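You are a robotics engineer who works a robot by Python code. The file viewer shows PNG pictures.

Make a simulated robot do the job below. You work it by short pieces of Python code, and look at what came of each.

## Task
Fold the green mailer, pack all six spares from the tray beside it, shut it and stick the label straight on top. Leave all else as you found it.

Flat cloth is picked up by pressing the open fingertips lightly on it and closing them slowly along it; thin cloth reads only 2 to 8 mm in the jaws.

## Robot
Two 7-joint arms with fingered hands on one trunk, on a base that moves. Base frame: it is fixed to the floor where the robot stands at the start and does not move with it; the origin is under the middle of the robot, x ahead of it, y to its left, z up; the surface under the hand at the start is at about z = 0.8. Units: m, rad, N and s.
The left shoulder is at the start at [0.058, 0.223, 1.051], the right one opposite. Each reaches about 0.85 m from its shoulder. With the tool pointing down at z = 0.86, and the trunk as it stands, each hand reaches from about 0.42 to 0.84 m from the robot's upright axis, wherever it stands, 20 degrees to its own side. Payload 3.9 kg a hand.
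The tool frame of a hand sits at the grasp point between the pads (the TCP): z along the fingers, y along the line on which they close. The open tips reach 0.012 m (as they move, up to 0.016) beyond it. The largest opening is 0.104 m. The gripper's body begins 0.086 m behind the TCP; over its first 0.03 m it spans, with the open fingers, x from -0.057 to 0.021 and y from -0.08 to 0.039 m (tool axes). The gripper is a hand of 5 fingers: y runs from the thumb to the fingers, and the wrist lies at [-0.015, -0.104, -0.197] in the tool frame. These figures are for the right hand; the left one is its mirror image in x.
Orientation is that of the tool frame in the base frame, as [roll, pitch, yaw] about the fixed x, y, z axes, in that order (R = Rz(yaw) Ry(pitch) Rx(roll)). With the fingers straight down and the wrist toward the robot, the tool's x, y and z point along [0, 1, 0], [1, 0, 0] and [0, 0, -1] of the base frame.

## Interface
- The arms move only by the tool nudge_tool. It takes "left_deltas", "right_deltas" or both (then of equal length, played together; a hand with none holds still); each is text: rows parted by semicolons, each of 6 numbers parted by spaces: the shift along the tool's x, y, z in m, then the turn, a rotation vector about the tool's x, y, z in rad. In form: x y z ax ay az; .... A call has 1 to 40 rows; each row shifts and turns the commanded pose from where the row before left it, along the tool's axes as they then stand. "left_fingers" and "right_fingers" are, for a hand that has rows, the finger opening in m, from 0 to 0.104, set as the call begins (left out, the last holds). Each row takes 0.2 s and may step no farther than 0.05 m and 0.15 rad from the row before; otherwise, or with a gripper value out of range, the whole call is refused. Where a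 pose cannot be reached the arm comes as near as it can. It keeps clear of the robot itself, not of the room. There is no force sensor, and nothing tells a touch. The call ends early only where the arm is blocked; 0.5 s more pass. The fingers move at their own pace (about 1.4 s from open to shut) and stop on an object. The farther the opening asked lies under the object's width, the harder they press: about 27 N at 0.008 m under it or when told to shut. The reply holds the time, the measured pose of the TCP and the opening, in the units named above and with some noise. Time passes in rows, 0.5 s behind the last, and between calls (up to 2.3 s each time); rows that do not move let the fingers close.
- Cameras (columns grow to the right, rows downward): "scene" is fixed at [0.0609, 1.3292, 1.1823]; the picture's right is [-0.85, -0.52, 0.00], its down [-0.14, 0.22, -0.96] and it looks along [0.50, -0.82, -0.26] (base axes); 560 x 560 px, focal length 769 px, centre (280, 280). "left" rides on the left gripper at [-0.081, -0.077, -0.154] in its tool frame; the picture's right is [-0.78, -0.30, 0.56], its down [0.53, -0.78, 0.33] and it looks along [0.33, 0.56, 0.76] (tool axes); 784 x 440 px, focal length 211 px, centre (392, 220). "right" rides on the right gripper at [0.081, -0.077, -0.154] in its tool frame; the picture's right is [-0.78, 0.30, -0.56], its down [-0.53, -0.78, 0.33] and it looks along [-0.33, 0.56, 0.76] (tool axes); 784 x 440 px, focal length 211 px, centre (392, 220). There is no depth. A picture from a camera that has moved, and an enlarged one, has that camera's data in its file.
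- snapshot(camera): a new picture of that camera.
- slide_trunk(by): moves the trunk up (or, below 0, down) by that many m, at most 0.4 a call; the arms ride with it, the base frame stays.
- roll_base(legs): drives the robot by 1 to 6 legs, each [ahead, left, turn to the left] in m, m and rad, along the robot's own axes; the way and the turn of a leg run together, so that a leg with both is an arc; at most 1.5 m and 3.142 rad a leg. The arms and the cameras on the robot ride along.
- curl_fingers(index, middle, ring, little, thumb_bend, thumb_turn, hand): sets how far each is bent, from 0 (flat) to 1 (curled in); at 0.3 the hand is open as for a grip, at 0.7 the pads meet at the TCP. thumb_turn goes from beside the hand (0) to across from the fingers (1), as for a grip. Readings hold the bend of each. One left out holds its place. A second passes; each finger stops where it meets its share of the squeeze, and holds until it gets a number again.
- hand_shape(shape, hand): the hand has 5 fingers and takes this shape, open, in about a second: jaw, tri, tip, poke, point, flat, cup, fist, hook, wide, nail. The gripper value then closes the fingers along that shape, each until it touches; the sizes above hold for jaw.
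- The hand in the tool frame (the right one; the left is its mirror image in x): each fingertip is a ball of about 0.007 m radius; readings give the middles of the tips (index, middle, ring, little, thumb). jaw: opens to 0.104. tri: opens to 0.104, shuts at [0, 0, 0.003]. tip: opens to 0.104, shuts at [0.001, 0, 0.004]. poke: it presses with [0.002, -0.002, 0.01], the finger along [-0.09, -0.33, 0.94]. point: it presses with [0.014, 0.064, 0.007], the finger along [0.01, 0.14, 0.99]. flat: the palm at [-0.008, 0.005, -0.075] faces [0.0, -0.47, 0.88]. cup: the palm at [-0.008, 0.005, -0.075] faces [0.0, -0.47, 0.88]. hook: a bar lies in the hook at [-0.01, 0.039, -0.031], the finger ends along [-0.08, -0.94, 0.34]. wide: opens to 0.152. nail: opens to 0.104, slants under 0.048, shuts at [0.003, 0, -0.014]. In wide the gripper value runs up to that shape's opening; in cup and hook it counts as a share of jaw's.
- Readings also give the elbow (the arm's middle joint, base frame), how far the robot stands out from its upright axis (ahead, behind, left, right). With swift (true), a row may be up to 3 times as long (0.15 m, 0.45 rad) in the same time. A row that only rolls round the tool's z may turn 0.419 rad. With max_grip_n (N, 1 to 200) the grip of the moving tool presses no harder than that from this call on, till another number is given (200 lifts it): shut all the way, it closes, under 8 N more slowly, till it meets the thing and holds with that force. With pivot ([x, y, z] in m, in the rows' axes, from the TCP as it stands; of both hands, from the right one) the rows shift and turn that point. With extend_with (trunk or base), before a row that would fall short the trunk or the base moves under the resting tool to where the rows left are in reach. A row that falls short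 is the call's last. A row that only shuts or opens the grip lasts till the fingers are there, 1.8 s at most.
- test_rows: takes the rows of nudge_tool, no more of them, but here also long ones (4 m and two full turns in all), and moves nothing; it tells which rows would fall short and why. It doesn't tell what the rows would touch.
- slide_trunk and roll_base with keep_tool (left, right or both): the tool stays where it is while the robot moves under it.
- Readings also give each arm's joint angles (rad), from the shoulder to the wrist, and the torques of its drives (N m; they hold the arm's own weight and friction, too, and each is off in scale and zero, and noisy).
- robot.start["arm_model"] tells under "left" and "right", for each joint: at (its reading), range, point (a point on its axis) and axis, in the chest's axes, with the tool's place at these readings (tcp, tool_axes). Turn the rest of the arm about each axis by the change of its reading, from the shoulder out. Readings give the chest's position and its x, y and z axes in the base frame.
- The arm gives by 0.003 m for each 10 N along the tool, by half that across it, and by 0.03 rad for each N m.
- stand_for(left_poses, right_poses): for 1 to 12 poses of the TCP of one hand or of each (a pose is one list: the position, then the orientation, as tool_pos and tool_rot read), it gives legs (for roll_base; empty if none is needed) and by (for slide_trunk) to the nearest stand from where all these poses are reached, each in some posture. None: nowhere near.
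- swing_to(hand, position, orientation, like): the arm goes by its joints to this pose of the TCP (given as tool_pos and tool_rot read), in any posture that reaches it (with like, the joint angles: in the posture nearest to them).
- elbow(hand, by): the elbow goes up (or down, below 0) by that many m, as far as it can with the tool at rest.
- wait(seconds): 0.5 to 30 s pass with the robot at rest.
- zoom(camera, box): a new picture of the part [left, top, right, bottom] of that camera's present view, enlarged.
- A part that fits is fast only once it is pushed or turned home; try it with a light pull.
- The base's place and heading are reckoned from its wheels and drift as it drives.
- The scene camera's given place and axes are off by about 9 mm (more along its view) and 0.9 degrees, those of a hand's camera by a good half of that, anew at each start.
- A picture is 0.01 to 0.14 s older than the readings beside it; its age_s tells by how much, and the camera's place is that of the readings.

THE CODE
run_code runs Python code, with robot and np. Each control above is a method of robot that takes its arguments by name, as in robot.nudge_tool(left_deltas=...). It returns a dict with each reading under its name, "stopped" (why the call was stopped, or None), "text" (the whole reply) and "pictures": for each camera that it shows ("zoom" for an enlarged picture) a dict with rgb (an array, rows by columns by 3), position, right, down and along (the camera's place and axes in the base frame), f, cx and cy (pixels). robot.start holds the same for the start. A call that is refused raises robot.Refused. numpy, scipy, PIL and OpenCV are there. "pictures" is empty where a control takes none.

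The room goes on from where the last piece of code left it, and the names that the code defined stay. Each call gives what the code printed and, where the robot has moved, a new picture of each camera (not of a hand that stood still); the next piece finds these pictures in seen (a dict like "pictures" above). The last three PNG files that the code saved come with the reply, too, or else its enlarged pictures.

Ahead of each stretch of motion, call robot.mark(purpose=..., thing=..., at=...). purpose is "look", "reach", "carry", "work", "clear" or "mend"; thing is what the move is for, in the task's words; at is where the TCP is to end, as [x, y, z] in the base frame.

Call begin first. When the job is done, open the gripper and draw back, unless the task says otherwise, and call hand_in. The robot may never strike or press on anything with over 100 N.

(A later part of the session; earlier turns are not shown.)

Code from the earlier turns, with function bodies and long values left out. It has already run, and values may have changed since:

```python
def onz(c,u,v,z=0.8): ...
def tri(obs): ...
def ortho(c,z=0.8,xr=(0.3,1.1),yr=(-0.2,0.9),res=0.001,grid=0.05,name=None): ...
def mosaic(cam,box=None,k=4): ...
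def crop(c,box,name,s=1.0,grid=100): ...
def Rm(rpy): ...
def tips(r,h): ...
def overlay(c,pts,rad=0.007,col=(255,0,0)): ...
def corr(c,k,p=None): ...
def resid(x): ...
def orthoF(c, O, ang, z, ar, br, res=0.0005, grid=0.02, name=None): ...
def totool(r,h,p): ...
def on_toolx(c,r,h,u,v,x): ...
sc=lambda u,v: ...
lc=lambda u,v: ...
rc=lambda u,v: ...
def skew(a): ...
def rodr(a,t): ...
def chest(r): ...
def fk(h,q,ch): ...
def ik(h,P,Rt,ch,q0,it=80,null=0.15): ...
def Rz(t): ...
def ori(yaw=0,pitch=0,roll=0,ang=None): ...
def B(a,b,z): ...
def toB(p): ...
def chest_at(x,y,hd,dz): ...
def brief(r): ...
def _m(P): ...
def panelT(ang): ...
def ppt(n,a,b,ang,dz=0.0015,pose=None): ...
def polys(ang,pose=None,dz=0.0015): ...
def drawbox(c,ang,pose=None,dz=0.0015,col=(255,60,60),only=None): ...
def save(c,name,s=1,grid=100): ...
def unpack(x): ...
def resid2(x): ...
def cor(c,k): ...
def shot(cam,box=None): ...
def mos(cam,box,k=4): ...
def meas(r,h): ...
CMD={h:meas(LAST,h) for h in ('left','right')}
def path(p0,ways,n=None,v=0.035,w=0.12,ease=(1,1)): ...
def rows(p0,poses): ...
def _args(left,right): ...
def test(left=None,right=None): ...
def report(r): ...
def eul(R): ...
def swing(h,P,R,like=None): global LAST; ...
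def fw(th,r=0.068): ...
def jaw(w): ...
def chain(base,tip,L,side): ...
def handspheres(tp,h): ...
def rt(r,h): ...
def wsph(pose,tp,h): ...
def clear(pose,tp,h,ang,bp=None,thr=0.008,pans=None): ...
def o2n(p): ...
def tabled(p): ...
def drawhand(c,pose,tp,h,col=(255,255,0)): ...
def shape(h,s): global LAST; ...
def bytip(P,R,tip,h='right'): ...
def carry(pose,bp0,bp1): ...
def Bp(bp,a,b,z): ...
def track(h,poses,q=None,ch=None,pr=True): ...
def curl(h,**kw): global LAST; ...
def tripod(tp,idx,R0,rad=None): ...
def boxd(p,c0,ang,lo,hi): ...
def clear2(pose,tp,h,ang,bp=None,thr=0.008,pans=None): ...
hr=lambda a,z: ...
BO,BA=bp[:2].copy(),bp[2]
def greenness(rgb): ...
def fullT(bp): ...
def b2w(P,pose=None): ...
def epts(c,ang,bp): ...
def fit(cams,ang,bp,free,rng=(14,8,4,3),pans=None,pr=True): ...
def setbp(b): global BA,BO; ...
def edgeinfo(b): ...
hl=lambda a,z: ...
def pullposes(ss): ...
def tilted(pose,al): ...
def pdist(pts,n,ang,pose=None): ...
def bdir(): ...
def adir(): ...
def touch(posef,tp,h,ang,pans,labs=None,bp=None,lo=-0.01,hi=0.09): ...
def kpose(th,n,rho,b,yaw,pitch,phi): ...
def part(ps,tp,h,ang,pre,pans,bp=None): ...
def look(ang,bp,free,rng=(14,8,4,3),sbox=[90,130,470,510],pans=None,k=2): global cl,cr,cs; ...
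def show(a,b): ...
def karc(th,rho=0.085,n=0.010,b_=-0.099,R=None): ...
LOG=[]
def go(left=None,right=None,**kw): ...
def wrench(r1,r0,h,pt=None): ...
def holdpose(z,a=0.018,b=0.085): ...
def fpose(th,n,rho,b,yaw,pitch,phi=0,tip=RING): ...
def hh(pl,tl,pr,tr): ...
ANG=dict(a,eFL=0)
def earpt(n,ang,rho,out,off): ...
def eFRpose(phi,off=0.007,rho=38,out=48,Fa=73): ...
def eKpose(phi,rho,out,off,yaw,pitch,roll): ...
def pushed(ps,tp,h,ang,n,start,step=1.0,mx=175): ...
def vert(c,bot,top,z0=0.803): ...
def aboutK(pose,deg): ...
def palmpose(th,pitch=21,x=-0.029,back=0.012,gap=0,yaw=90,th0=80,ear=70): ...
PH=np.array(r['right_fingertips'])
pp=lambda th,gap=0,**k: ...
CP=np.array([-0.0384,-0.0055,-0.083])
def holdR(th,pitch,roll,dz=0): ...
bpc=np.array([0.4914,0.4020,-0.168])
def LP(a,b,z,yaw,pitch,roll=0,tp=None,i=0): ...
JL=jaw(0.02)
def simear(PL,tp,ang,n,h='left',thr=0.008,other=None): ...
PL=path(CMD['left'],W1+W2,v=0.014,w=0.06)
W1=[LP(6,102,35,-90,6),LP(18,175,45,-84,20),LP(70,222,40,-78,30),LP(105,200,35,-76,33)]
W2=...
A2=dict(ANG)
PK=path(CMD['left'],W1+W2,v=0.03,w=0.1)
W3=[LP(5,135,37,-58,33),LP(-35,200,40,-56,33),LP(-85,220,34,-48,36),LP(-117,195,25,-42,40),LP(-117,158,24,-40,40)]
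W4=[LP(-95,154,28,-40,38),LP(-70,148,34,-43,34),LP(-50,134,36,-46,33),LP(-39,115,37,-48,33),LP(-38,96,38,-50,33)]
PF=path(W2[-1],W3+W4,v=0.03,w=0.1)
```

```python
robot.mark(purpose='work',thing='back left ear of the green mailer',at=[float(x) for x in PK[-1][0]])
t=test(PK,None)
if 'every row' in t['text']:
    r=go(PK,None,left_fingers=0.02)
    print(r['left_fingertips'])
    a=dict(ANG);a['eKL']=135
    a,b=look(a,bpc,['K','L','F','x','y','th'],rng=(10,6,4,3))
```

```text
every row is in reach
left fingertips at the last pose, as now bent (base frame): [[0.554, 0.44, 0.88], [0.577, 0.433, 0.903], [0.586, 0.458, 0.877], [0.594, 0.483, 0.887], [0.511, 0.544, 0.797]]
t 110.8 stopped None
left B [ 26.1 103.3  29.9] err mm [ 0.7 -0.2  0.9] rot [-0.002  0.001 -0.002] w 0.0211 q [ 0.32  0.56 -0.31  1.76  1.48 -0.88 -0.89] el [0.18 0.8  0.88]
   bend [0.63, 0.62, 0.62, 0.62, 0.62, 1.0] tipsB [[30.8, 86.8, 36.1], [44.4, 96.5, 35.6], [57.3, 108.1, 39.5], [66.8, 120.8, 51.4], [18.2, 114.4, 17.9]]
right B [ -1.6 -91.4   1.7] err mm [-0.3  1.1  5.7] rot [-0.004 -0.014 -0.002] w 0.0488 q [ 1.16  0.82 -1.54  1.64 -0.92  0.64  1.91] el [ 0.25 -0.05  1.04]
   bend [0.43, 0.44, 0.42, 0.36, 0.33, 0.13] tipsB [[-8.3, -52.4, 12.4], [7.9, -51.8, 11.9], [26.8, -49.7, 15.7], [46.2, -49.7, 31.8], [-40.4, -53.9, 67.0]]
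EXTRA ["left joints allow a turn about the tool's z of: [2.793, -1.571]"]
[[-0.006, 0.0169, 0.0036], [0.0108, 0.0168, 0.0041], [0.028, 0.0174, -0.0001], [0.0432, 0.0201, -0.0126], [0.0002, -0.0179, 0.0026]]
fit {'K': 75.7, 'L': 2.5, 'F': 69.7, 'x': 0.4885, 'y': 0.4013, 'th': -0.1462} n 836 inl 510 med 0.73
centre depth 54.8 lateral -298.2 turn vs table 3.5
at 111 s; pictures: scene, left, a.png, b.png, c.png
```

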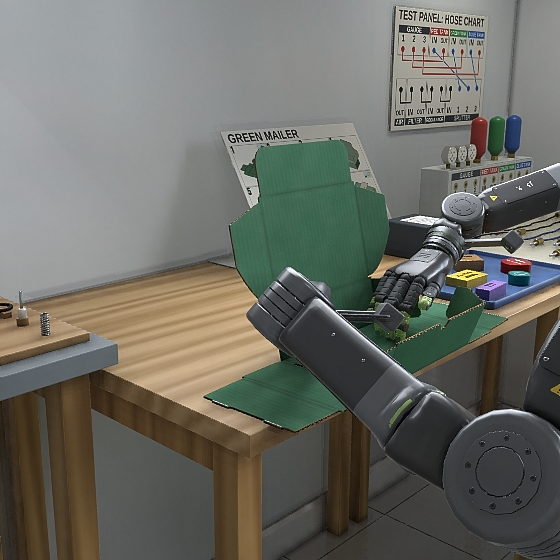

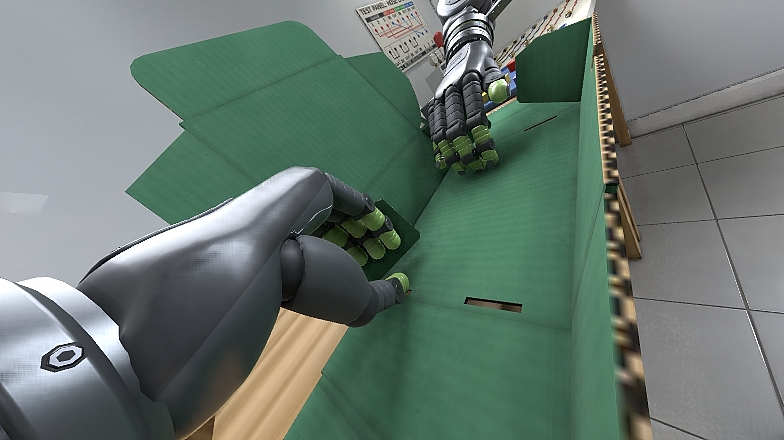

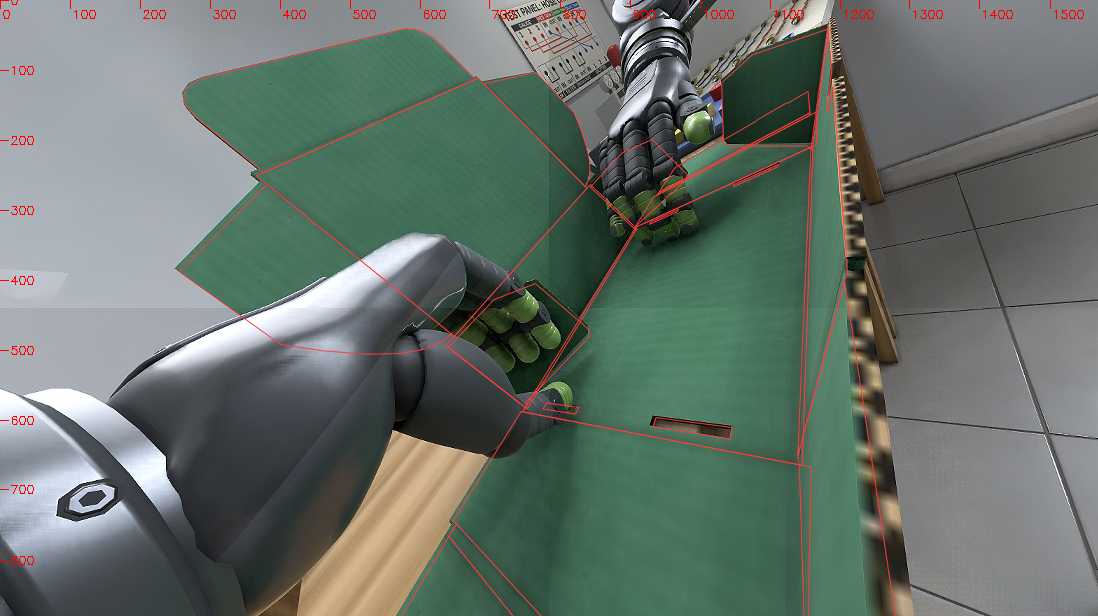

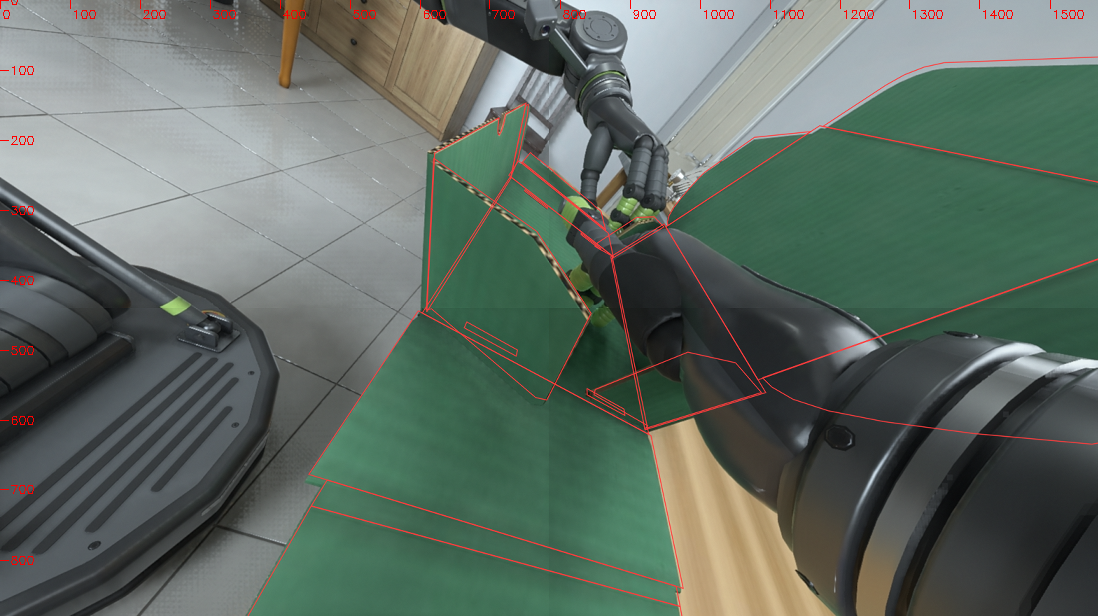

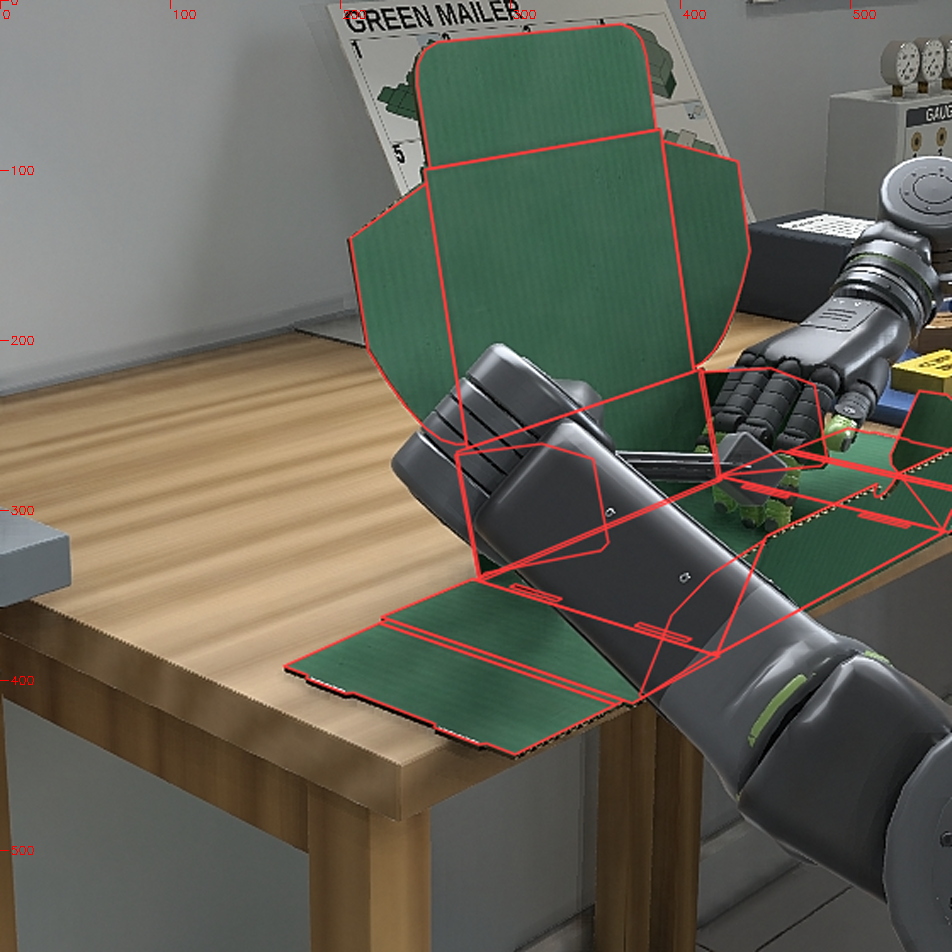

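```python
bpc=np.array(b);setbp(bpc);ANG.update(K=77,L=1)
JL=np.array(r['left_fingertips'])*[-1,1,1]
W3=[LP(5,135,37,-58,33),LP(-35,200,40,-56,33),LP(-85,220,34,-48,36),LP(-118,195,25,-42,40),LP(-118,158,24,-40,40)]
W4=[LP(-95,154,28,-40,38),LP(-70,148,34,-43,34),LP(-50,134,36,-46,33),LP(-39,115,37,-48,33),LP(-39,90,38,-52,33)]
PF=path(CMD['left'],W3+W4,v=0.03,w=0.1)
robot.mark(purpose='work',thing='front left ear of the green mailer',at=[float(x) for x in PF[-1][0]])
t=test(PF,None)
if 'every row' in t['text']:
    r=go(PF,None)
    a=dict(ANG);a['eKL']=76;a['eFL']=125
    a,b=look(a,bpc,['K','L','F','x','y','th'],rng=(10,6,4,3))
```

```text
every row is in reach
left fingertips at the last pose, as now bent (base frame): [[0.463, 0.495, 0.84], [0.478, 0.503, 0.84], [0.492, 0.513, 0.844], [0.503, 0.524, 0.855], [0.454, 0.524, 0.822]]
t 114.4 stopped None
left B [-43.4 105.2  34.2] err mm [ 0.8 -1.2  2.4] rot [-0.001 -0.001 -0.001] w 0.0211 q [ 0.04  0.62 -0.2   2.05  1.37 -0.82 -0.77] el [0.11 0.82 0.88]
   bend [0.62, 0.62, 0.62, 0.62, 0.62, 1.0] tipsB [[-38.2, 88.8, 40.4], [-24.8, 99.0, 39.9], [-12.0, 110.7, 43.8], [-3.2, 124.0, 55.7], [-51.6, 116.1, 22.3]]
right B [ -0.3 -90.5   1.6] err mm [0.2 0.7 5.6] rot [-0.004 -0.018 -0.002] w 0.0488 q [ 1.16  0.82 -1.54  1.64 -0.92  0.63  1.91] el [ 0.25 -0.05  1.04]
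   bend [0.43, 0.44, 0.42, 0.36, 0.33, 0.13] tipsB [[-6.1, -51.4, 12.3], [11.7, -51.5, 11.9], [29.2, -50.9, 15.8], [48.4, -49.9, 31.8], [-38.4, -52.1, 66.8]]
EXTRA ["left joints allow a turn about the tool's z of: [4.538, -1.222]"]
fit {'K': 74.9, 'L': 0.7, 'F': 72.4, 'x': 0.4865, 'y': 0.3987, 'th': -0.12} n 1002 inl 528 med 0.89
centre depth 53.5 lateral -301.1 turn vs table 5.0
at 114 s; pictures: scene, left, a.png, b.png, c.png
```

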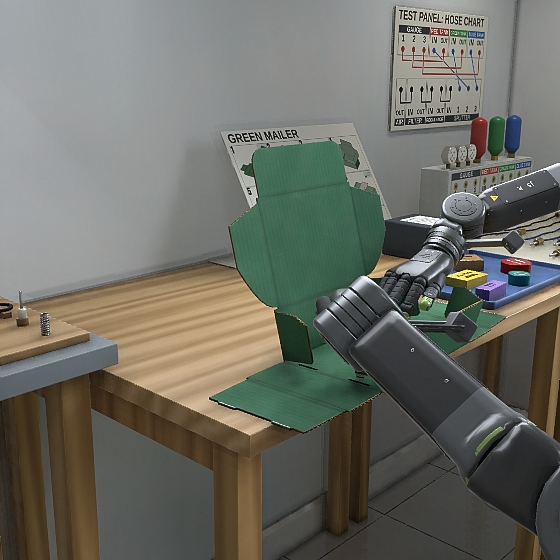

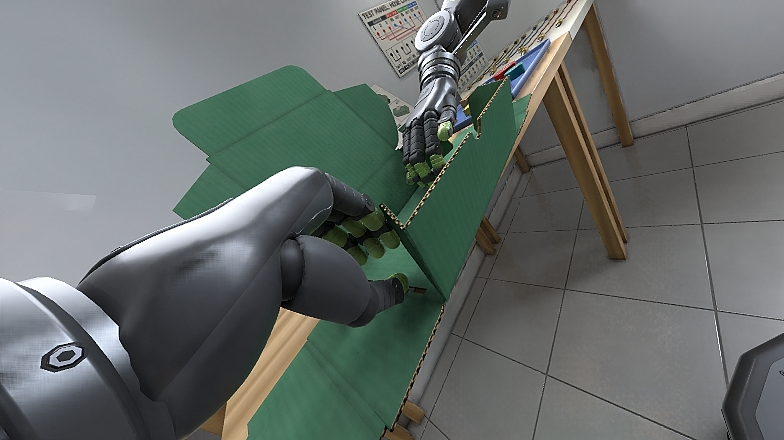

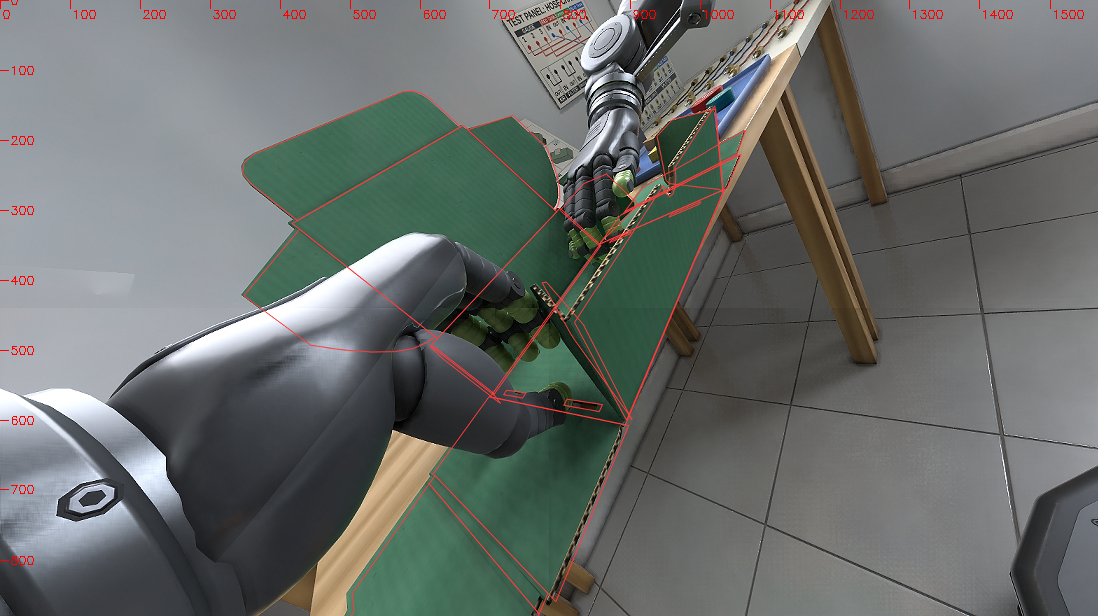

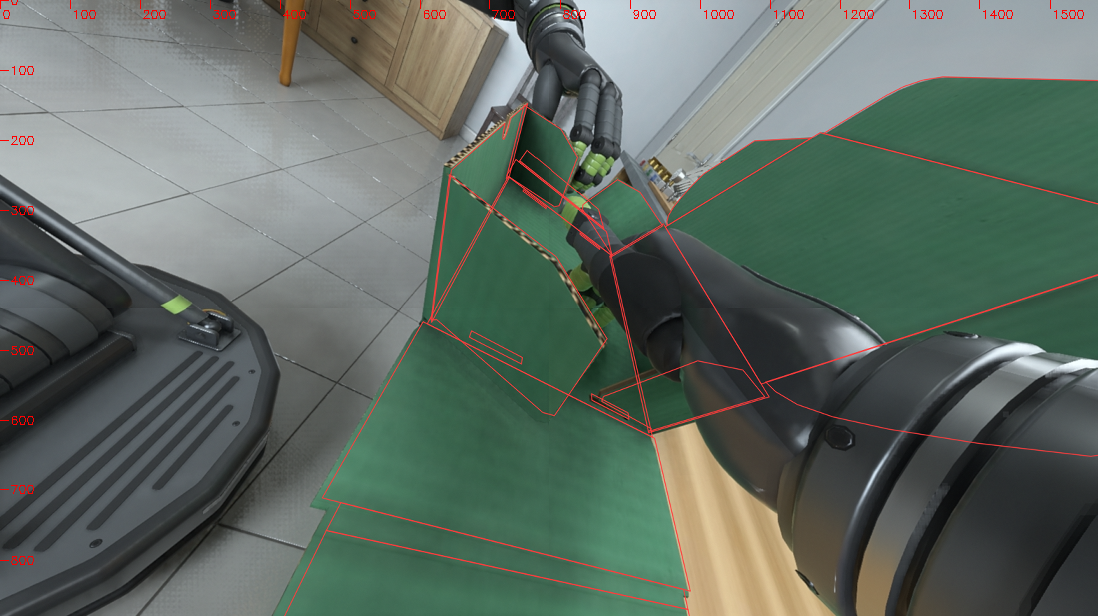

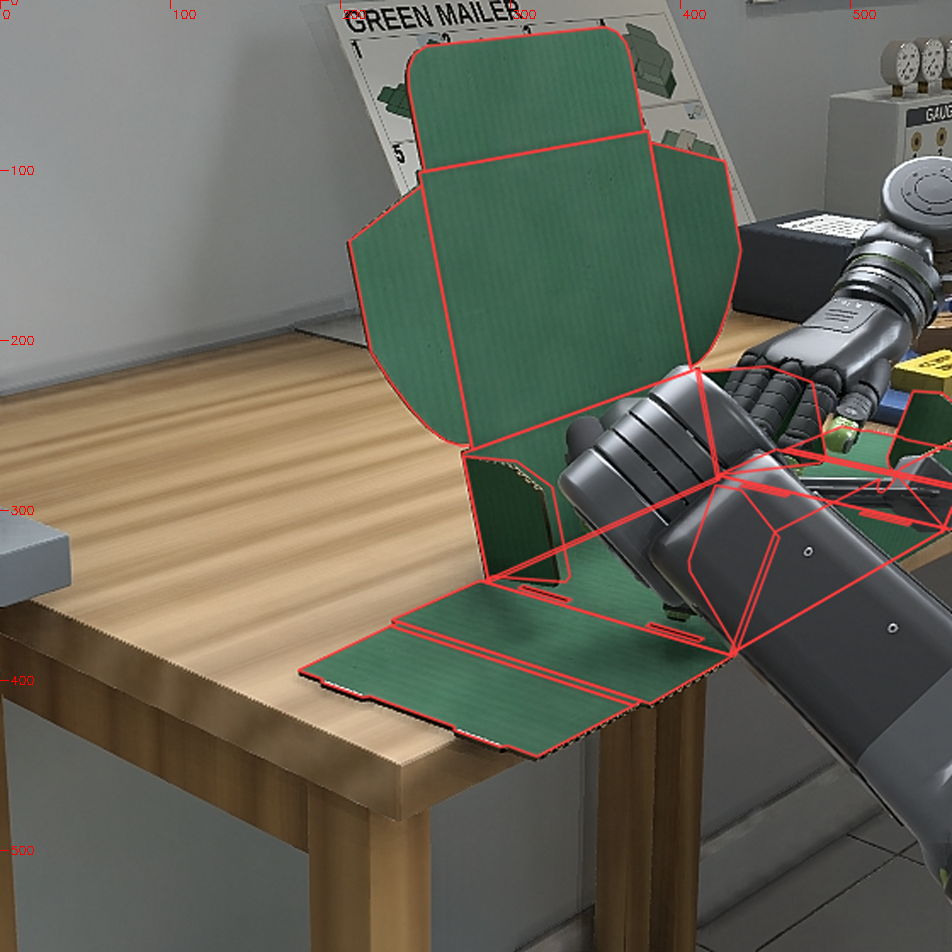

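```python
bpc=np.array(b);setbp(bpc);ANG.update(K=75,L=0.7,F=70,eKL=68,eFL=66)
from scipy.optimize import minimize
def sidesim(ps,tp,h,ang,S,x0,wts=(1,1,1),rest=(0,0,0)):
    p,rad,l=wsph(ps,tp,h);ns=['S'+S,'R'+S,'I'+S]
    def A(x):
        a=dict(ang);a.update(zip(ns,x));return a
    d=np.min([pdist(p,n,A(x0))[0] for n in ns],0)-rad;k=d<0.03
    if not k.any(): return x0,'-',A(x0)
    p,rad,l=p[k],rad[k],l[k]
    def con(x):
        a=A(x);o=[]
        for n in ns:
            d,s=pdist(p,n,a);o.append((d-rad)*1000)
        return np.min(o,0)
    x=np.array(x0,float)
    res=minimize(lambda x:float(np.sum(np.array(wts)*(x-rest)**2))/1000,x,constraints=[dict(type='ineq',fun=con)],bounds=[(max(0,x[0]-14),min(91,x[0]+14)),(max(-5,x[1]-14),x[1]+14),(max(-5,x[2]-14),x[2]+14)],method='SLSQP',options=dict(eps=0.05,maxiter=40))
    x=res.x;c=con(x);out={}
    for i in np.argsort(c):
        if c[i]>0.4: break
        if l[i] in out: continue
        a=A(x);ds=[pdist(p[i:i+1],n,a)[0][0] for n in ns];n=ns[int(np.argmin(ds))]
        R,t=panelT(a)[n];Rw,tw=fullT(np.r_[BO,BA]);q=((p[i]-tw)@Rw-t)@R*1000
        out[str(l[i])]='%s a%.0f r%.0f n%.0f c%.1f'%(n,q[0],abs(q[1])-118.5,q[2]-1.5,c[i])
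    return x,out,A(x)
def runside(PL,tp,h,ang,S,x=(0,0,0),every=1,thr=0.008,**kw):
    for i,ps in enumerate(PL):
        x,o,a=sidesim(ps,tp,h,ang,S,x,**kw)
        if i%every==0 or i==len(PL)-1:
            t=toB(ps[0]+(tp*([-1,1,1] if h=='left' else 1))@ps[1].T)*1000
            print(t[0].round(0),t[4].round(0),np.round(x,0),o,[q for q in clear2(ps,tp,h,a,thr=thr) if q[:2] not in('S'+S,'R'+S,'I'+S)])
    return x
JS=jaw(0.055)
def LS(a,b,z,yaw,pitch,roll=0,i=0): return LP(a,b,z,yaw,pitch,roll,JS,i)
for yaw in (-15,-30,-45):
    for pitch in (60,70):
        ps=LS(-58,215,-30,yaw,pitch);print(yaw,pitch,clear2(ps,JS,'left',ANG,thr=0.012));track('left',path(CMD['left'],[LS(-100,200,30,-45,40),ps]))
```

```text
-15 60 ['IL:middle2+ -8.9', 'table:middle3 11.5']
left ik err 0.0000 margin 0.28 q [-0.33 -0.12  0.46  1.73  2.01 -0.88 -1.99] elbow [-0.03  0.61  0.84] wrist [0.24 0.73 0.75]
-15 70 ['IL:middle2- -4.6', 'table:middle3 11.5']
left ik err 0.0000 margin 0.22 q [-0.23 -0.19  0.56  1.55  2.14 -1.11 -2.17] elbow [0.01 0.59 0.83] wrist [0.24 0.73 0.71]
-30 60 ['IL:middle2+ -8.9', 'table:ring3 3.1']
left ik err 0.0000 margin 0.43 q [-0.24  0.05  0.47  1.6   2.   -1.1  -1.87] elbow [0.01 0.66 0.83] wrist [0.27 0.78 0.75]
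-30 70 ['IL:ring1+ -9.5', 'table:ring3 3.5']
left ik err 0.0000 margin 0.38 q [-0.14 -0.02  0.55  1.42  2.1  -1.29 -2.03] elbow [0.04 0.64 0.83] wrist [0.28 0.78 0.71]
-45 60 ['IL:middle2+ -8.9', 'table:ring3 -4.6']
left ik err 0.0000 margin 0.42 q [-0.12  0.22  0.4   1.43  2.03 -1.31 -1.83] elbow [0.05 0.71 0.83] wrist [0.32 0.82 0.75]
-45 70 ['IL:ring1+ -9.5', 'table:ring3 -4.3']
left ik err 0.0000 margin 0.43 q [-0.03  0.15  0.46  1.24  2.11 -1.48 -1.96] elbow [0.08 0.69 0.83] wrist [0.33 0.82 0.71]
at 114 s; pictures: none, as the robot has not moved
```

```python
WA=[LS(-42,125,57,-48,33),LS(-65,172,56,-42,36),LS(-105,205,30,-28,52),LS(-108,212,-25,-18,68),LS(-80,212,-42,-15,70),LS(-57,212,-38,-15,70)]
WB=[LS(-52,212,-10,-17,68),LS(-45,210,25,-25,60),LS(-38,205,55,-42,48),LS(-25,192,75,-65,44),LS(-18,170,88,-84,44)]
def TH(al,pitch,r=55,yaw=-90,a=-14,tp=None,off=9.5,roll=0):
    t=np.radians(al);return LP(a,118.5+r*np.cos(t)+off*np.sin(t),1.5+r*np.sin(t)-off*np.cos(t),yaw,pitch,roll,JS if tp is None else tp,4)
for al in (40,50,60): 
    ps=TH(al,60);print(al,(toB(ps[0]+ps[1]@(JS[0]*[-1,1,1]))*1000).round(0))
PA=path(CMD['left'],WA,v=0.02,w=0.08)
A3=dict(ANG);A3['eFL']=66
for ps in PA: print((toB(ps[0]+ps[1]@(JS[0]*[-1,1,1]))*1000).round(0),clear2(ps,JS,'left',A3,thr=0.008))
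WC=[TH(42,58),TH(55,58),TH(70,56),TH(82,52),TH(90,47)]
PB=path(WA[-1],WB+WC,v=0.008,w=0.04)
x=runside(PB,JS,'left',A3,'L',every=2);track('left',PA+PB)
```

```text
40 [-20. 131.  89.]
50 [-20. 126.  97.]
60 [-20. 119. 104.]
[-29.  90.  50.] ['eFL:thumb3- 5.2', 'SL:thumb3+ 2.8']
[-34. 105.  54.] ['SL:thumb3+ 7.2']
[-41. 123.  57.] ['eFL:middle3+ 0.4']
[-49. 142.  57.] ['eFL:index2- -5.3']
[-58. 161.  57.] []
[-66. 174.  56.] []
[-76. 183.  54.] []
[-87. 191.  50.] []
[-96. 198.  43.] []
[-103.  203.   36.] []
[-105.  205.   28.] []
[-106.  207.   17.] []
[-107.  209.    3.] []
[-107.  210.  -12.] []
[-108.  212.  -24.] []
[-97. 212. -36.] []
[-78. 212. -42.] []
[-64. 212. -40.] ['IL:middle2- 6.8']
[-57. 212. -38.] ['IL:middle2- 0.8']
[-56. 212. -34.] [-79. 224. -99.] [1. 1. 0.] {'middle2': 'IL a-78 r116 n-8 c0.0'} []
[-54. 212. -20.] [-77. 225. -84.] [ 0.  8. -5.] {'ring2': 'IL a-69 r132 n1 c-8.8', 'middle2': 'IL a-68 r115 n1 c-8.8', 'index2': 'IL a-75 r99 n-6 c-4.5', 'little2': 'IL a-72 r148 n-8 c-2.6', 'ring1': 'IL a-76 r135 n6 c-2.5', 'little3': 'IL a-68 r147 n-9 c-0.8', 'ring3': 'IL a-54 r128 n-9 c-0.6', 'middle3': 'IL a-55 r111 n-9 c-0.6', 'middle1': 'IL a-78 r118 n9 c0.1'} ['table:middle3 6.7']
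[-51. 212.  -5.] [-76. 226. -68.] [ 0.  8. -5.] {'index3': 'IL a-57 r95 n-0 c-7.9', 'middle3': 'IL a-48 r110 n-2 c-7.9', 'little3': 'IL a-56 r146 n0 c-7.9', 'ring3': 'IL a-47 r127 n2 c-7.6', 'index2': 'IL a-60 r96 n4 c-6.0', 'middle2': 'IL a-51 r112 n6 c-3.5', 'ring2': 'IL a-50 r128 n6 c-3.4', 'little2': 'IL a-63 r148 n7 c-2.4'} ['table:ring3 2.8']
[-48. 211.  11.] [-75. 228. -51.] [ 0. -0. -0.] {'index3': 'IL a-48 r92 n9 c0.0', 'middle3': 'IL a-41 r108 n9 c0.2'} ['table:middle3 5.1']
[-45. 210.  24.] [-75. 230. -36.] [ 0. -0. -0.] {} []
[-43. 209.  33.] [-74. 232. -25.] [ 0. -0. -0.] {} []
[-42. 208.  40.] [-73. 235. -16.] [ 0. -0. -0.] {} []
[-41. 207.  46.] [-72. 237.  -8.] [1. 0. 0.] {'thumb3': 'IL a-76 r121 n-9 c0.0'} []
[-39. 206.  52.] [-71. 239.  -0.] [3. 1. 1.] {'thumb3': 'IL a-74 r123 n-10 c0.0'} []
[-38. 205.  56.] [-68. 241.   6.] [6. 3. 2.] {'thumb3': 'IL a-74 r128 n-10 c0.0'} []
[-36. 203.  61.] [-64. 242.  11.] [8. 4. 3.] {'thumb2': 'IL a-78 r140 n-10 c0.0', 'thumb3': 'IL a-75 r136 n-10 c0.3'} []
[-33. 201.  65.] [-58. 243.  16.] [10.  5.  5.] {'thumb2': 'IL a-75 r148 n-11 c0.0'} []
[-30. 198.  69.] [-52. 242.  21.] [11.  6.  6.] {'thumb2': 'IL a-67 r149 n-12 c0.0'} []
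[-27. 195.  72.] [-46. 241.  25.] [12.  7.  6.] {'thumb2': 'IL a-59 r150 n-11 c0.0'} []
[-25. 191.  76.] [-40. 240.  29.] [13.  7.  7.] {'thumb2': 'IL a-51 r151 n-12 c0.0'} []
[-22. 188.  80.] [-34. 237.  33.] [15.  8.  7.] {'thumb2': 'IL a-43 r150 n-12 c0.0'} []
[-20. 183.  84.] [-27. 233.  37.] [16.  9.  8.] {'thumb2': 'IL a-35 r153 n-12 c0.0'} []
[-18. 177.  87.] [-22. 228.  40.] [18.  9.  8.] {'thumb3': 'IL a-22 r115 n-10 c-0.0', 'thumb2': 'IL a-28 r153 n-12 c0.0'} []
[-18. 170.  88.] [-18. 221.  41.] [22.  8.  7.] {'thumb3': 'IL a-18 r108 n-10 c-0.0', 'thumb2': 'IL a-21 r147 n-12 c0.0'} []
[-18. 160.  89.] [-16. 207.  38.] [26.  6.  5.] {'thumb3': 'IL a-16 r94 n-10 c-0.0', 'thumb1': 'IL a-19 r153 n-13 c0.0'} []
[-19. 145.  89.] [-15. 188.  35.] [32.  6.  4.] {'thumb1': 'IL a-17 r152 n-16 c-0.0', 'thumb3': 'RL a-15 r76 n-10 c0.0'} []
[-19. 132.  89.] [-14. 171.  32.] [36. -5. 12.] {'thumb3': 'SL a-14 r60 n-6 c-3.6', 'thumb1': 'IL a-15 r147 n-14 c-3.3', 'palm': 'IL a-20 r161 n8 c-0.0'} []
[-20. 122.  97.] [-14. 159.  40.] [36. -5. 12.] {'thumb1': 'IL a-14 r144 n-3 c-14.7', 'thumb2': 'RL a-14 r76 n-3 c-9.2', 'thumb3': 'RL a-14 r72 n-1 c-8.8', 'palm': 'IL a21 r163 n3 c-0.8'} ['eFL:thumb3- 6.6']
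[-20. 108. 106.] [-14. 147.  49.] [17.  0. -0.] {} ['eFL:thumb3+ 1.5']
[-20.  92. 108.] [-14. 135.  55.] [ 3. -0. -0.] - ['eFL:thumb3+ 3.0']
[-20.  82. 107.] [-14. 129.  56.] [ 3. -0. -0.] - ['eFL:thumb3+ 4.2']
[-20.  80. 106.] [-14. 128.  56.] [ 3. -0. -0.] - ['eFL:thumb3+ 4.5']
left ik err 0.0000 margin 0.20 q [ 0.49  0.5  -0.25  1.46  2.01 -1.49 -1.35] elbow [0.23 0.78 0.9 ] wrist [0.53 0.72 0.94]
at 114 s; pictures: none, as the robot has not moved
```

```python
def sidesim(ps,tp,h,ang,S,x0,wts=(1,1,1),rest=(0,0,0)):
    p,rad,l=wsph(ps,tp,h);ns=['S'+S,'R'+S,'I'+S]
    def A(x):
        a=dict(ang);a.update(zip(ns,x));return a
    d=np.min([pdist(p,n,A(x0))[0] for n in ns],0)-rad;k=d<0.012
    if not k.any(): return x0,'-',A(x0)
    p,rad,l=p[k],rad[k],l[k]
    def con(x):
        a=A(x);return np.min([(pdist(p,n,a)[0]-rad)*1000 for n in ns],0)
    x=np.array(x0,float)
    from scipy.optimize import linprog
    for it in range(6):
        c=con(x);J=np.array([(con(x+e*0.05)-c)/0.05 for e in np.eye(3)]).T
        res=minimize(lambda y:float(np.sum(np.array(wts)*(x+y[:3]-rest)**2))/100+30*y[3],np.r_[0,0,0,max(0,-c.min())],jac=lambda y:np.r_[2*np.array(wts)*(x+y[:3]-rest)/100,30],constraints=[dict(type='ineq',fun=lambda y:c+J@y[:3]+y[3],jac=lambda y:np.c_[J,np.ones(len(c))])],bounds=[(-1.5,min(1.5,90.5-x[0])),(-1.5,1.5),(-1.5,1.5),(0,None)],method='SLSQP')
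        x=x+res.x[:3]
        if np.abs(res.x[:3]).max()<0.05: break
    c=con(x);out={}
    for i in np.argsort(c):
        if c[i]>0.4: break
        if l[i] in out: continue
        a=A(x);ds=[pdist(p[i:i+1],n,a)[0][0] for n in ns];n=ns[int(np.argmin(ds))]
        R,t=panelT(a)[n];Rw,tw=fullT(np.r_[BO,BA]);q=((p[i]-tw)@Rw-t)@R*1000
        out[str(l[i])]='%s a%.0f r%.0f n%.0f c%.1f'%(n,q[0],abs(q[1])-118.5,q[2]-1.5,c[i])
    return x,out,A(x)
WB=[LS(-57,212,-12,-15,69),LS(-55,210,20,-20,63),LS(-45,205,50,-38,54),LS(-30,188,80,-62,50),LS(-20,160,100,-82,52)]
WC=[LS(-20,125,103,-88,54),TH(72,53),TH(82,50),TH(90,47)]
PB=path(WA[-1],WB+WC,v=0.003,w=0.015)
x=runside(PB,JS,'left',A3,'L',every=6);track('left',PA+PB[::4])
```

```text
[-57. 212. -37.] [ -79.  224. -101.] [0. 0. 0.] {'middle2': 'IL a-79 r117 n-8 c0.0'} []
[-57. 212. -19.] [-80. 224. -83.] [7. 3. 2.] {'middle2': 'IL a-79 r116 n-8 c0.0'} []
[-56. 211.  -1.] [-81. 225. -64.] [15.  6.  5.] {'middle1': 'IL a-79 r121 n-8 c0.0', 'middle2': 'IL a-76 r119 n-10 c0.1'} []
[-55. 210.  16.] [-83. 226. -45.] [21.  9.  8.] {'middle1': 'IL a-75 r126 n-11 c0.0'} []
[-54. 209.  27.] [-83. 228. -33.] [26.  9.  8.] {'index2': 'IL a-75 r109 n-10 c-0.0', 'middle1': 'IL a-71 r131 n-11 c0.2'} []
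[-52. 208.  35.] [-82. 230. -23.] [29. 12. 10.] {'index2': 'IL a-75 r116 n-10 c0.0', 'index1': 'IL a-78 r119 n-10 c0.3'} []
[-49. 206.  42.] [-78. 232. -15.] [30. 14. 12.] {'index1': 'IL a-72 r124 n-11 c0.0'} []
[-46. 205.  49.] [-75. 235.  -7.] [31. 15. 13.] {'index1': 'IL a-67 r129 n-11 c0.0'} []
[-43. 204.  56.] [-70. 236.   1.] [34. 14. 12.] {'index2': 'IL a-48 r112 n-10 c-0.0', 'index1': 'IL a-62 r133 n-11 c-0.0'} []
[-40. 201.  62.] [-65. 236.   8.] [36. 15. 13.] {'index2': 'IL a-45 r114 n-10 c0.0'} []
[-36. 197.  69.] [-59. 235.  15.] [38. 16. 14.] {'index2': 'IL a-40 r117 n-10 c0.0'} []
[-33. 192.  75.] [-52. 233.  22.] [40. 18. 16.] {'index2': 'IL a-36 r119 n-10 c0.0', 'index3': 'IL a-33 r103 n-10 c0.2'} []
[-30. 188.  80.] [-46. 230.  28.] [45. 16. 13.] {'index3': 'IL a-30 r104 n-10 c-0.0', 'index2': 'IL a-33 r119 n-10 c-0.0'} []
[-27. 183.  86.] [-39. 226.  34.] [48. 18. 14.] {'index3': 'IL a-27 r106 n-10 c0.0'} []
[-23. 177.  93.] [-31. 220.  40.] [51. 20. 17.] {'index3': 'IL a-23 r108 n-10 c0.0'} []
[-20. 168.  97.] [-24. 212.  44.] [54. 22. 19.] {'index3': 'IL a-20 r109 n-10 c0.0'} []
[-20. 158. 100.] [-20. 202.  47.] [58. 25. 21.] {'index3': 'IL a-20 r108 n-10 c0.0'} []
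[-20. 142. 102.] [-18. 184.  47.] [65. 30. 25.] {'index3': 'IL a-20 r106 n-10 c0.0'} []
[-20. 123. 103.] [-16. 165.  48.] [54. 47. 43.] {'thumb3': 'SL a-16 r65 n-10 c0.0', 'middle3': 'IL a-3 r130 n-10 c0.0', 'index3': 'IL a-20 r130 n-10 c0.2'} []
[-20. 105. 105.] [-14. 147.  50.] [69. 43. 39.] {'thumb3': 'SL a-14 r56 n-10 c-0.0', 'middle3': 'IL a-3 r125 n-10 c0.0', 'index3': 'IL a-20 r125 n-10 c0.4'} ['eFL:thumb3+ 1.6']
[-20.  86. 107.] [-14. 132.  56.] [85. 35. 32.] {'thumb3': 'SL a-14 r55 n-10 c-0.0', 'middle3': 'IL a-3 r122 n-10 c0.0'} ['eFL:thumb3+ 3.7']
[-20.  80. 106.] [-14. 128.  56.] [90. 33. 30.] {'middle3': 'IL a-3 r122 n-10 c-0.0', 'thumb3': 'SL a-14 r55 n-10 c0.0'} ['eFL:thumb3+ 4.5']
left ik err 0.0000 margin 0.20 q [ 0.48  0.48 -0.22  1.43  2.02 -1.52 -1.37] elbow [0.23 0.77 0.89] wrist [0.53 0.72 0.93]
at 114 s; pictures: none, as the robot has not moved
```

```python
def pivotR(pose,tipc,dyaw=0,dpitch=0,droll=0,d=(0,0,0)):
    P,R=pose;c=P+R@tipc
    fw=R[:,1].copy();fw[2]=0;fw/=np.linalg.norm(fw)
    Rn=Rz(np.radians(dyaw))@rodr(R[:,0],-np.radians(dpitch))@rodr(fw,np.radians(droll))@R
    return (c+np.array(d)-Rn@tipc,Rn)
TC_R=(PH[0]+PH[1])/2
nr=pivotR(CMD['right'],TC_R,2,1.2,1.5,(0,0,-0.002))
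print((toB(nr[0]+nr[1]@CP)-toB(CMD['right'][0]+CMD['right'][1]@CP))*1000,(toB(nr[0]+PH@nr[1].T)*1000).round(1))
PRa=path(CMD['right'],[nr],n=5)
PA=path(CMD['left'],WA,v=0.035,w=0.11)
PB1=path(WA[-1],WB[:3],v=0.022,w=0.09)
print(len(PA),len(PB1))
robot.mark(purpose='work',thing='left side wall of the green mailer',at=[float(x) for x in PB1[-1][0]])
t=test(PA+PB1,PRa)
if 'every row' in t['text']:
    r=go(PA+PB1,PRa,left_fingers=0.055)
    a=dict(ANG);a.update(SL=31,RL=15,IL=13,K=79)
    a,b=look(a,bpc,['K','L','F','SL','IL','x','y','th'],rng=(10,6,4,3))
```

```text
[ 4.1683 -0.0226 -4.6494] [[ -6.  -49.5   4.9]
 [ 11.  -48.2   4. ]
 [ 29.2 -47.2   6.8]
 [ 48.9 -48.1  21.5]
 [-35.9 -51.6  60.7]]
13 9
every row is in reach
left fingertips at the last pose, as now bent (base frame): [[0.459, 0.613, 0.838], [0.471, 0.625, 0.838], [0.481, 0.639, 0.842], [0.486, 0.656, 0.85], [0.448, 0.632, 0.811]]
right fingertips at the last pose, as now bent (base frame): [[0.475, 0.351, 0.805], [0.492, 0.349, 0.804], [0.509, 0.348, 0.807], [0.529, 0.346, 0.822], [0.444, 0.351, 0.861]]
t 120.2 stopped None
left B [-59.7 222.7  28.4] err mm [-0.5 -0.9  3.8] rot [-0.007 -0.003 -0.004] w 0.0554 q [-0.34  0.61  0.12  1.9   2.3  -0.64 -1.7 ] el [0.01 0.83 0.9 ]
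   bend [0.49, 0.48, 0.49, 0.49, 0.49, 1.0] tipsB [[-44.9, 203.8, 54.3], [-34.7, 216.7, 53.4], [-26.5, 232.2, 57.2], [-24.5, 249.4, 65.3], [-73.9, 233.4, -1.2]]
right B [ -1.6 -87.    1.4] err mm [-1.4  1.3  8.1] rot [-0.002 -0.028 -0.007] w 0.0488 q [ 1.14  0.8  -1.51  1.6  -0.88  0.7   1.85] el [ 0.26 -0.05  1.03]
   bend [0.43, 0.46, 0.42, 0.36, 0.33, 0.14] tipsB [[-7.6, -48.1, 12.9], [14.0, -50.4, 13.1], [27.8, -47.4, 15.9], [47.1, -46.5, 31.7], [-39.1, -50.2, 67.9]]
EXTRA ["left joints allow a turn about the tool's z of: [4.712, -1.571]", "right joints allow a turn about the tool's z of: [0.524, -6.283]"]
fit {'K': 71.7, 'L': 4.5, 'F': 69.6, 'SL': 38.7, 'IL': -1.0, 'x': 0.4944, 'y': 0.4017, 'th': -0.1941} n 808 inl 361 med 1.14
centre depth 60.5 lateral -296.7 turn vs table 0.7
at 120 s; pictures: scene, left, a.png, b.png, c.png
```

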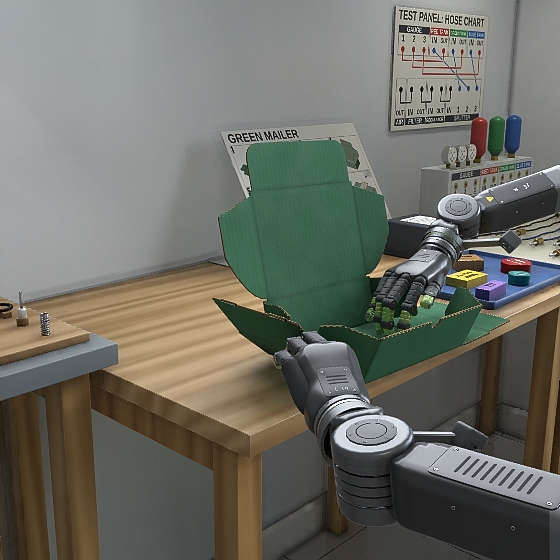

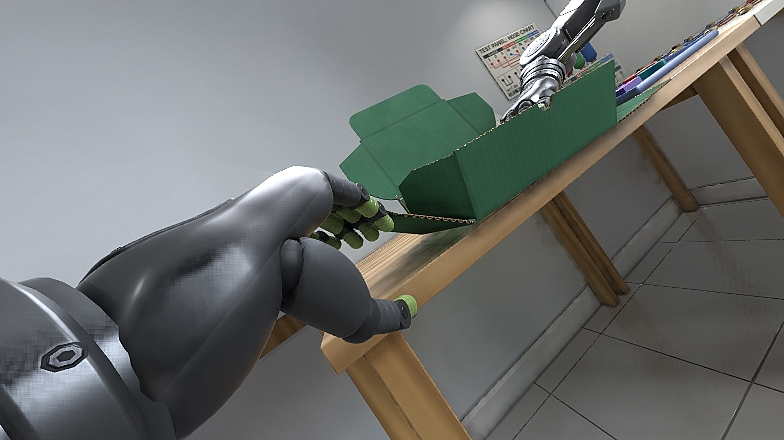

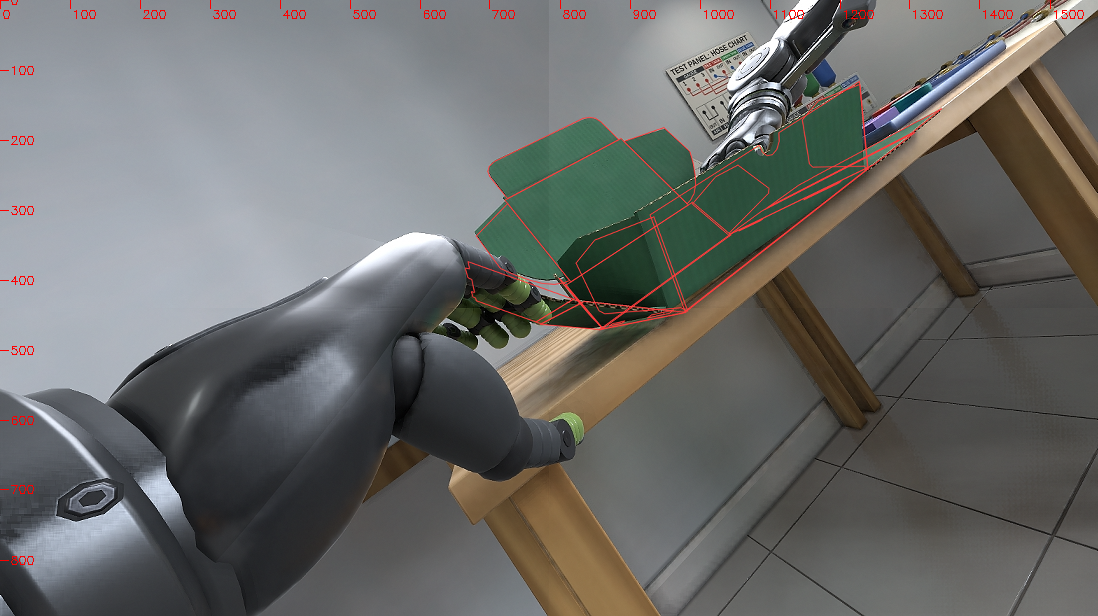

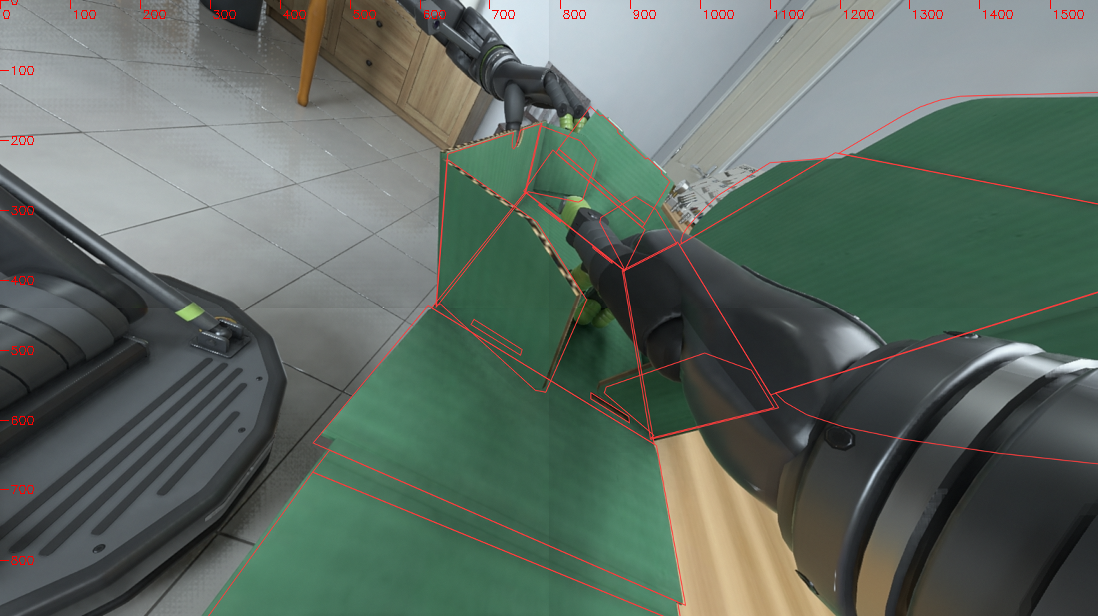

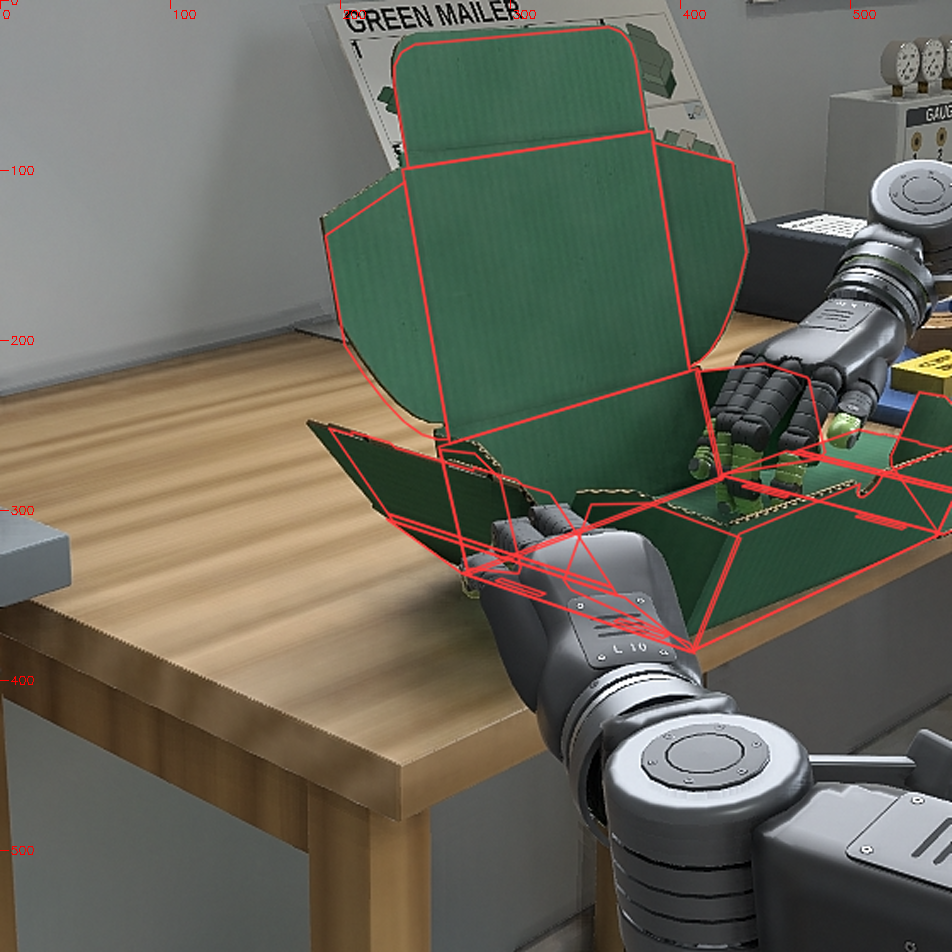

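```python
for L in LOG[-7:]: print(L['time'],np.array(L['right_joint torques']))
c=shot('right',[380,200,540,320]);save(c,'a.png',1.5,50)
c=shot('scene',[350,220,490,360]);save(c,'b.png',1.5,50)
```

```text
97.4 [14.45  0.76  8.12  0.42  0.58 -0.46  0.02]
102.7 [18.95  0.95  6.46  1.91  0.94  0.2  -0.05]
105.3 [14.76  1.75  6.82  2.63  0.57  0.07 -0.01]
106.9 [10.45  1.5   4.59  2.48  0.17  0.44  0.03]
110.8 [10.41  1.25  4.31  2.4   0.14  0.64  0.04]
114.4 [10.74  1.11  4.41  1.55  0.18  0.4   0.06]
120.2 [10.26  2.44  2.99  0.16 -0.23 -0.16  0.38]
at 120 s; pictures: a.png, b.png
```

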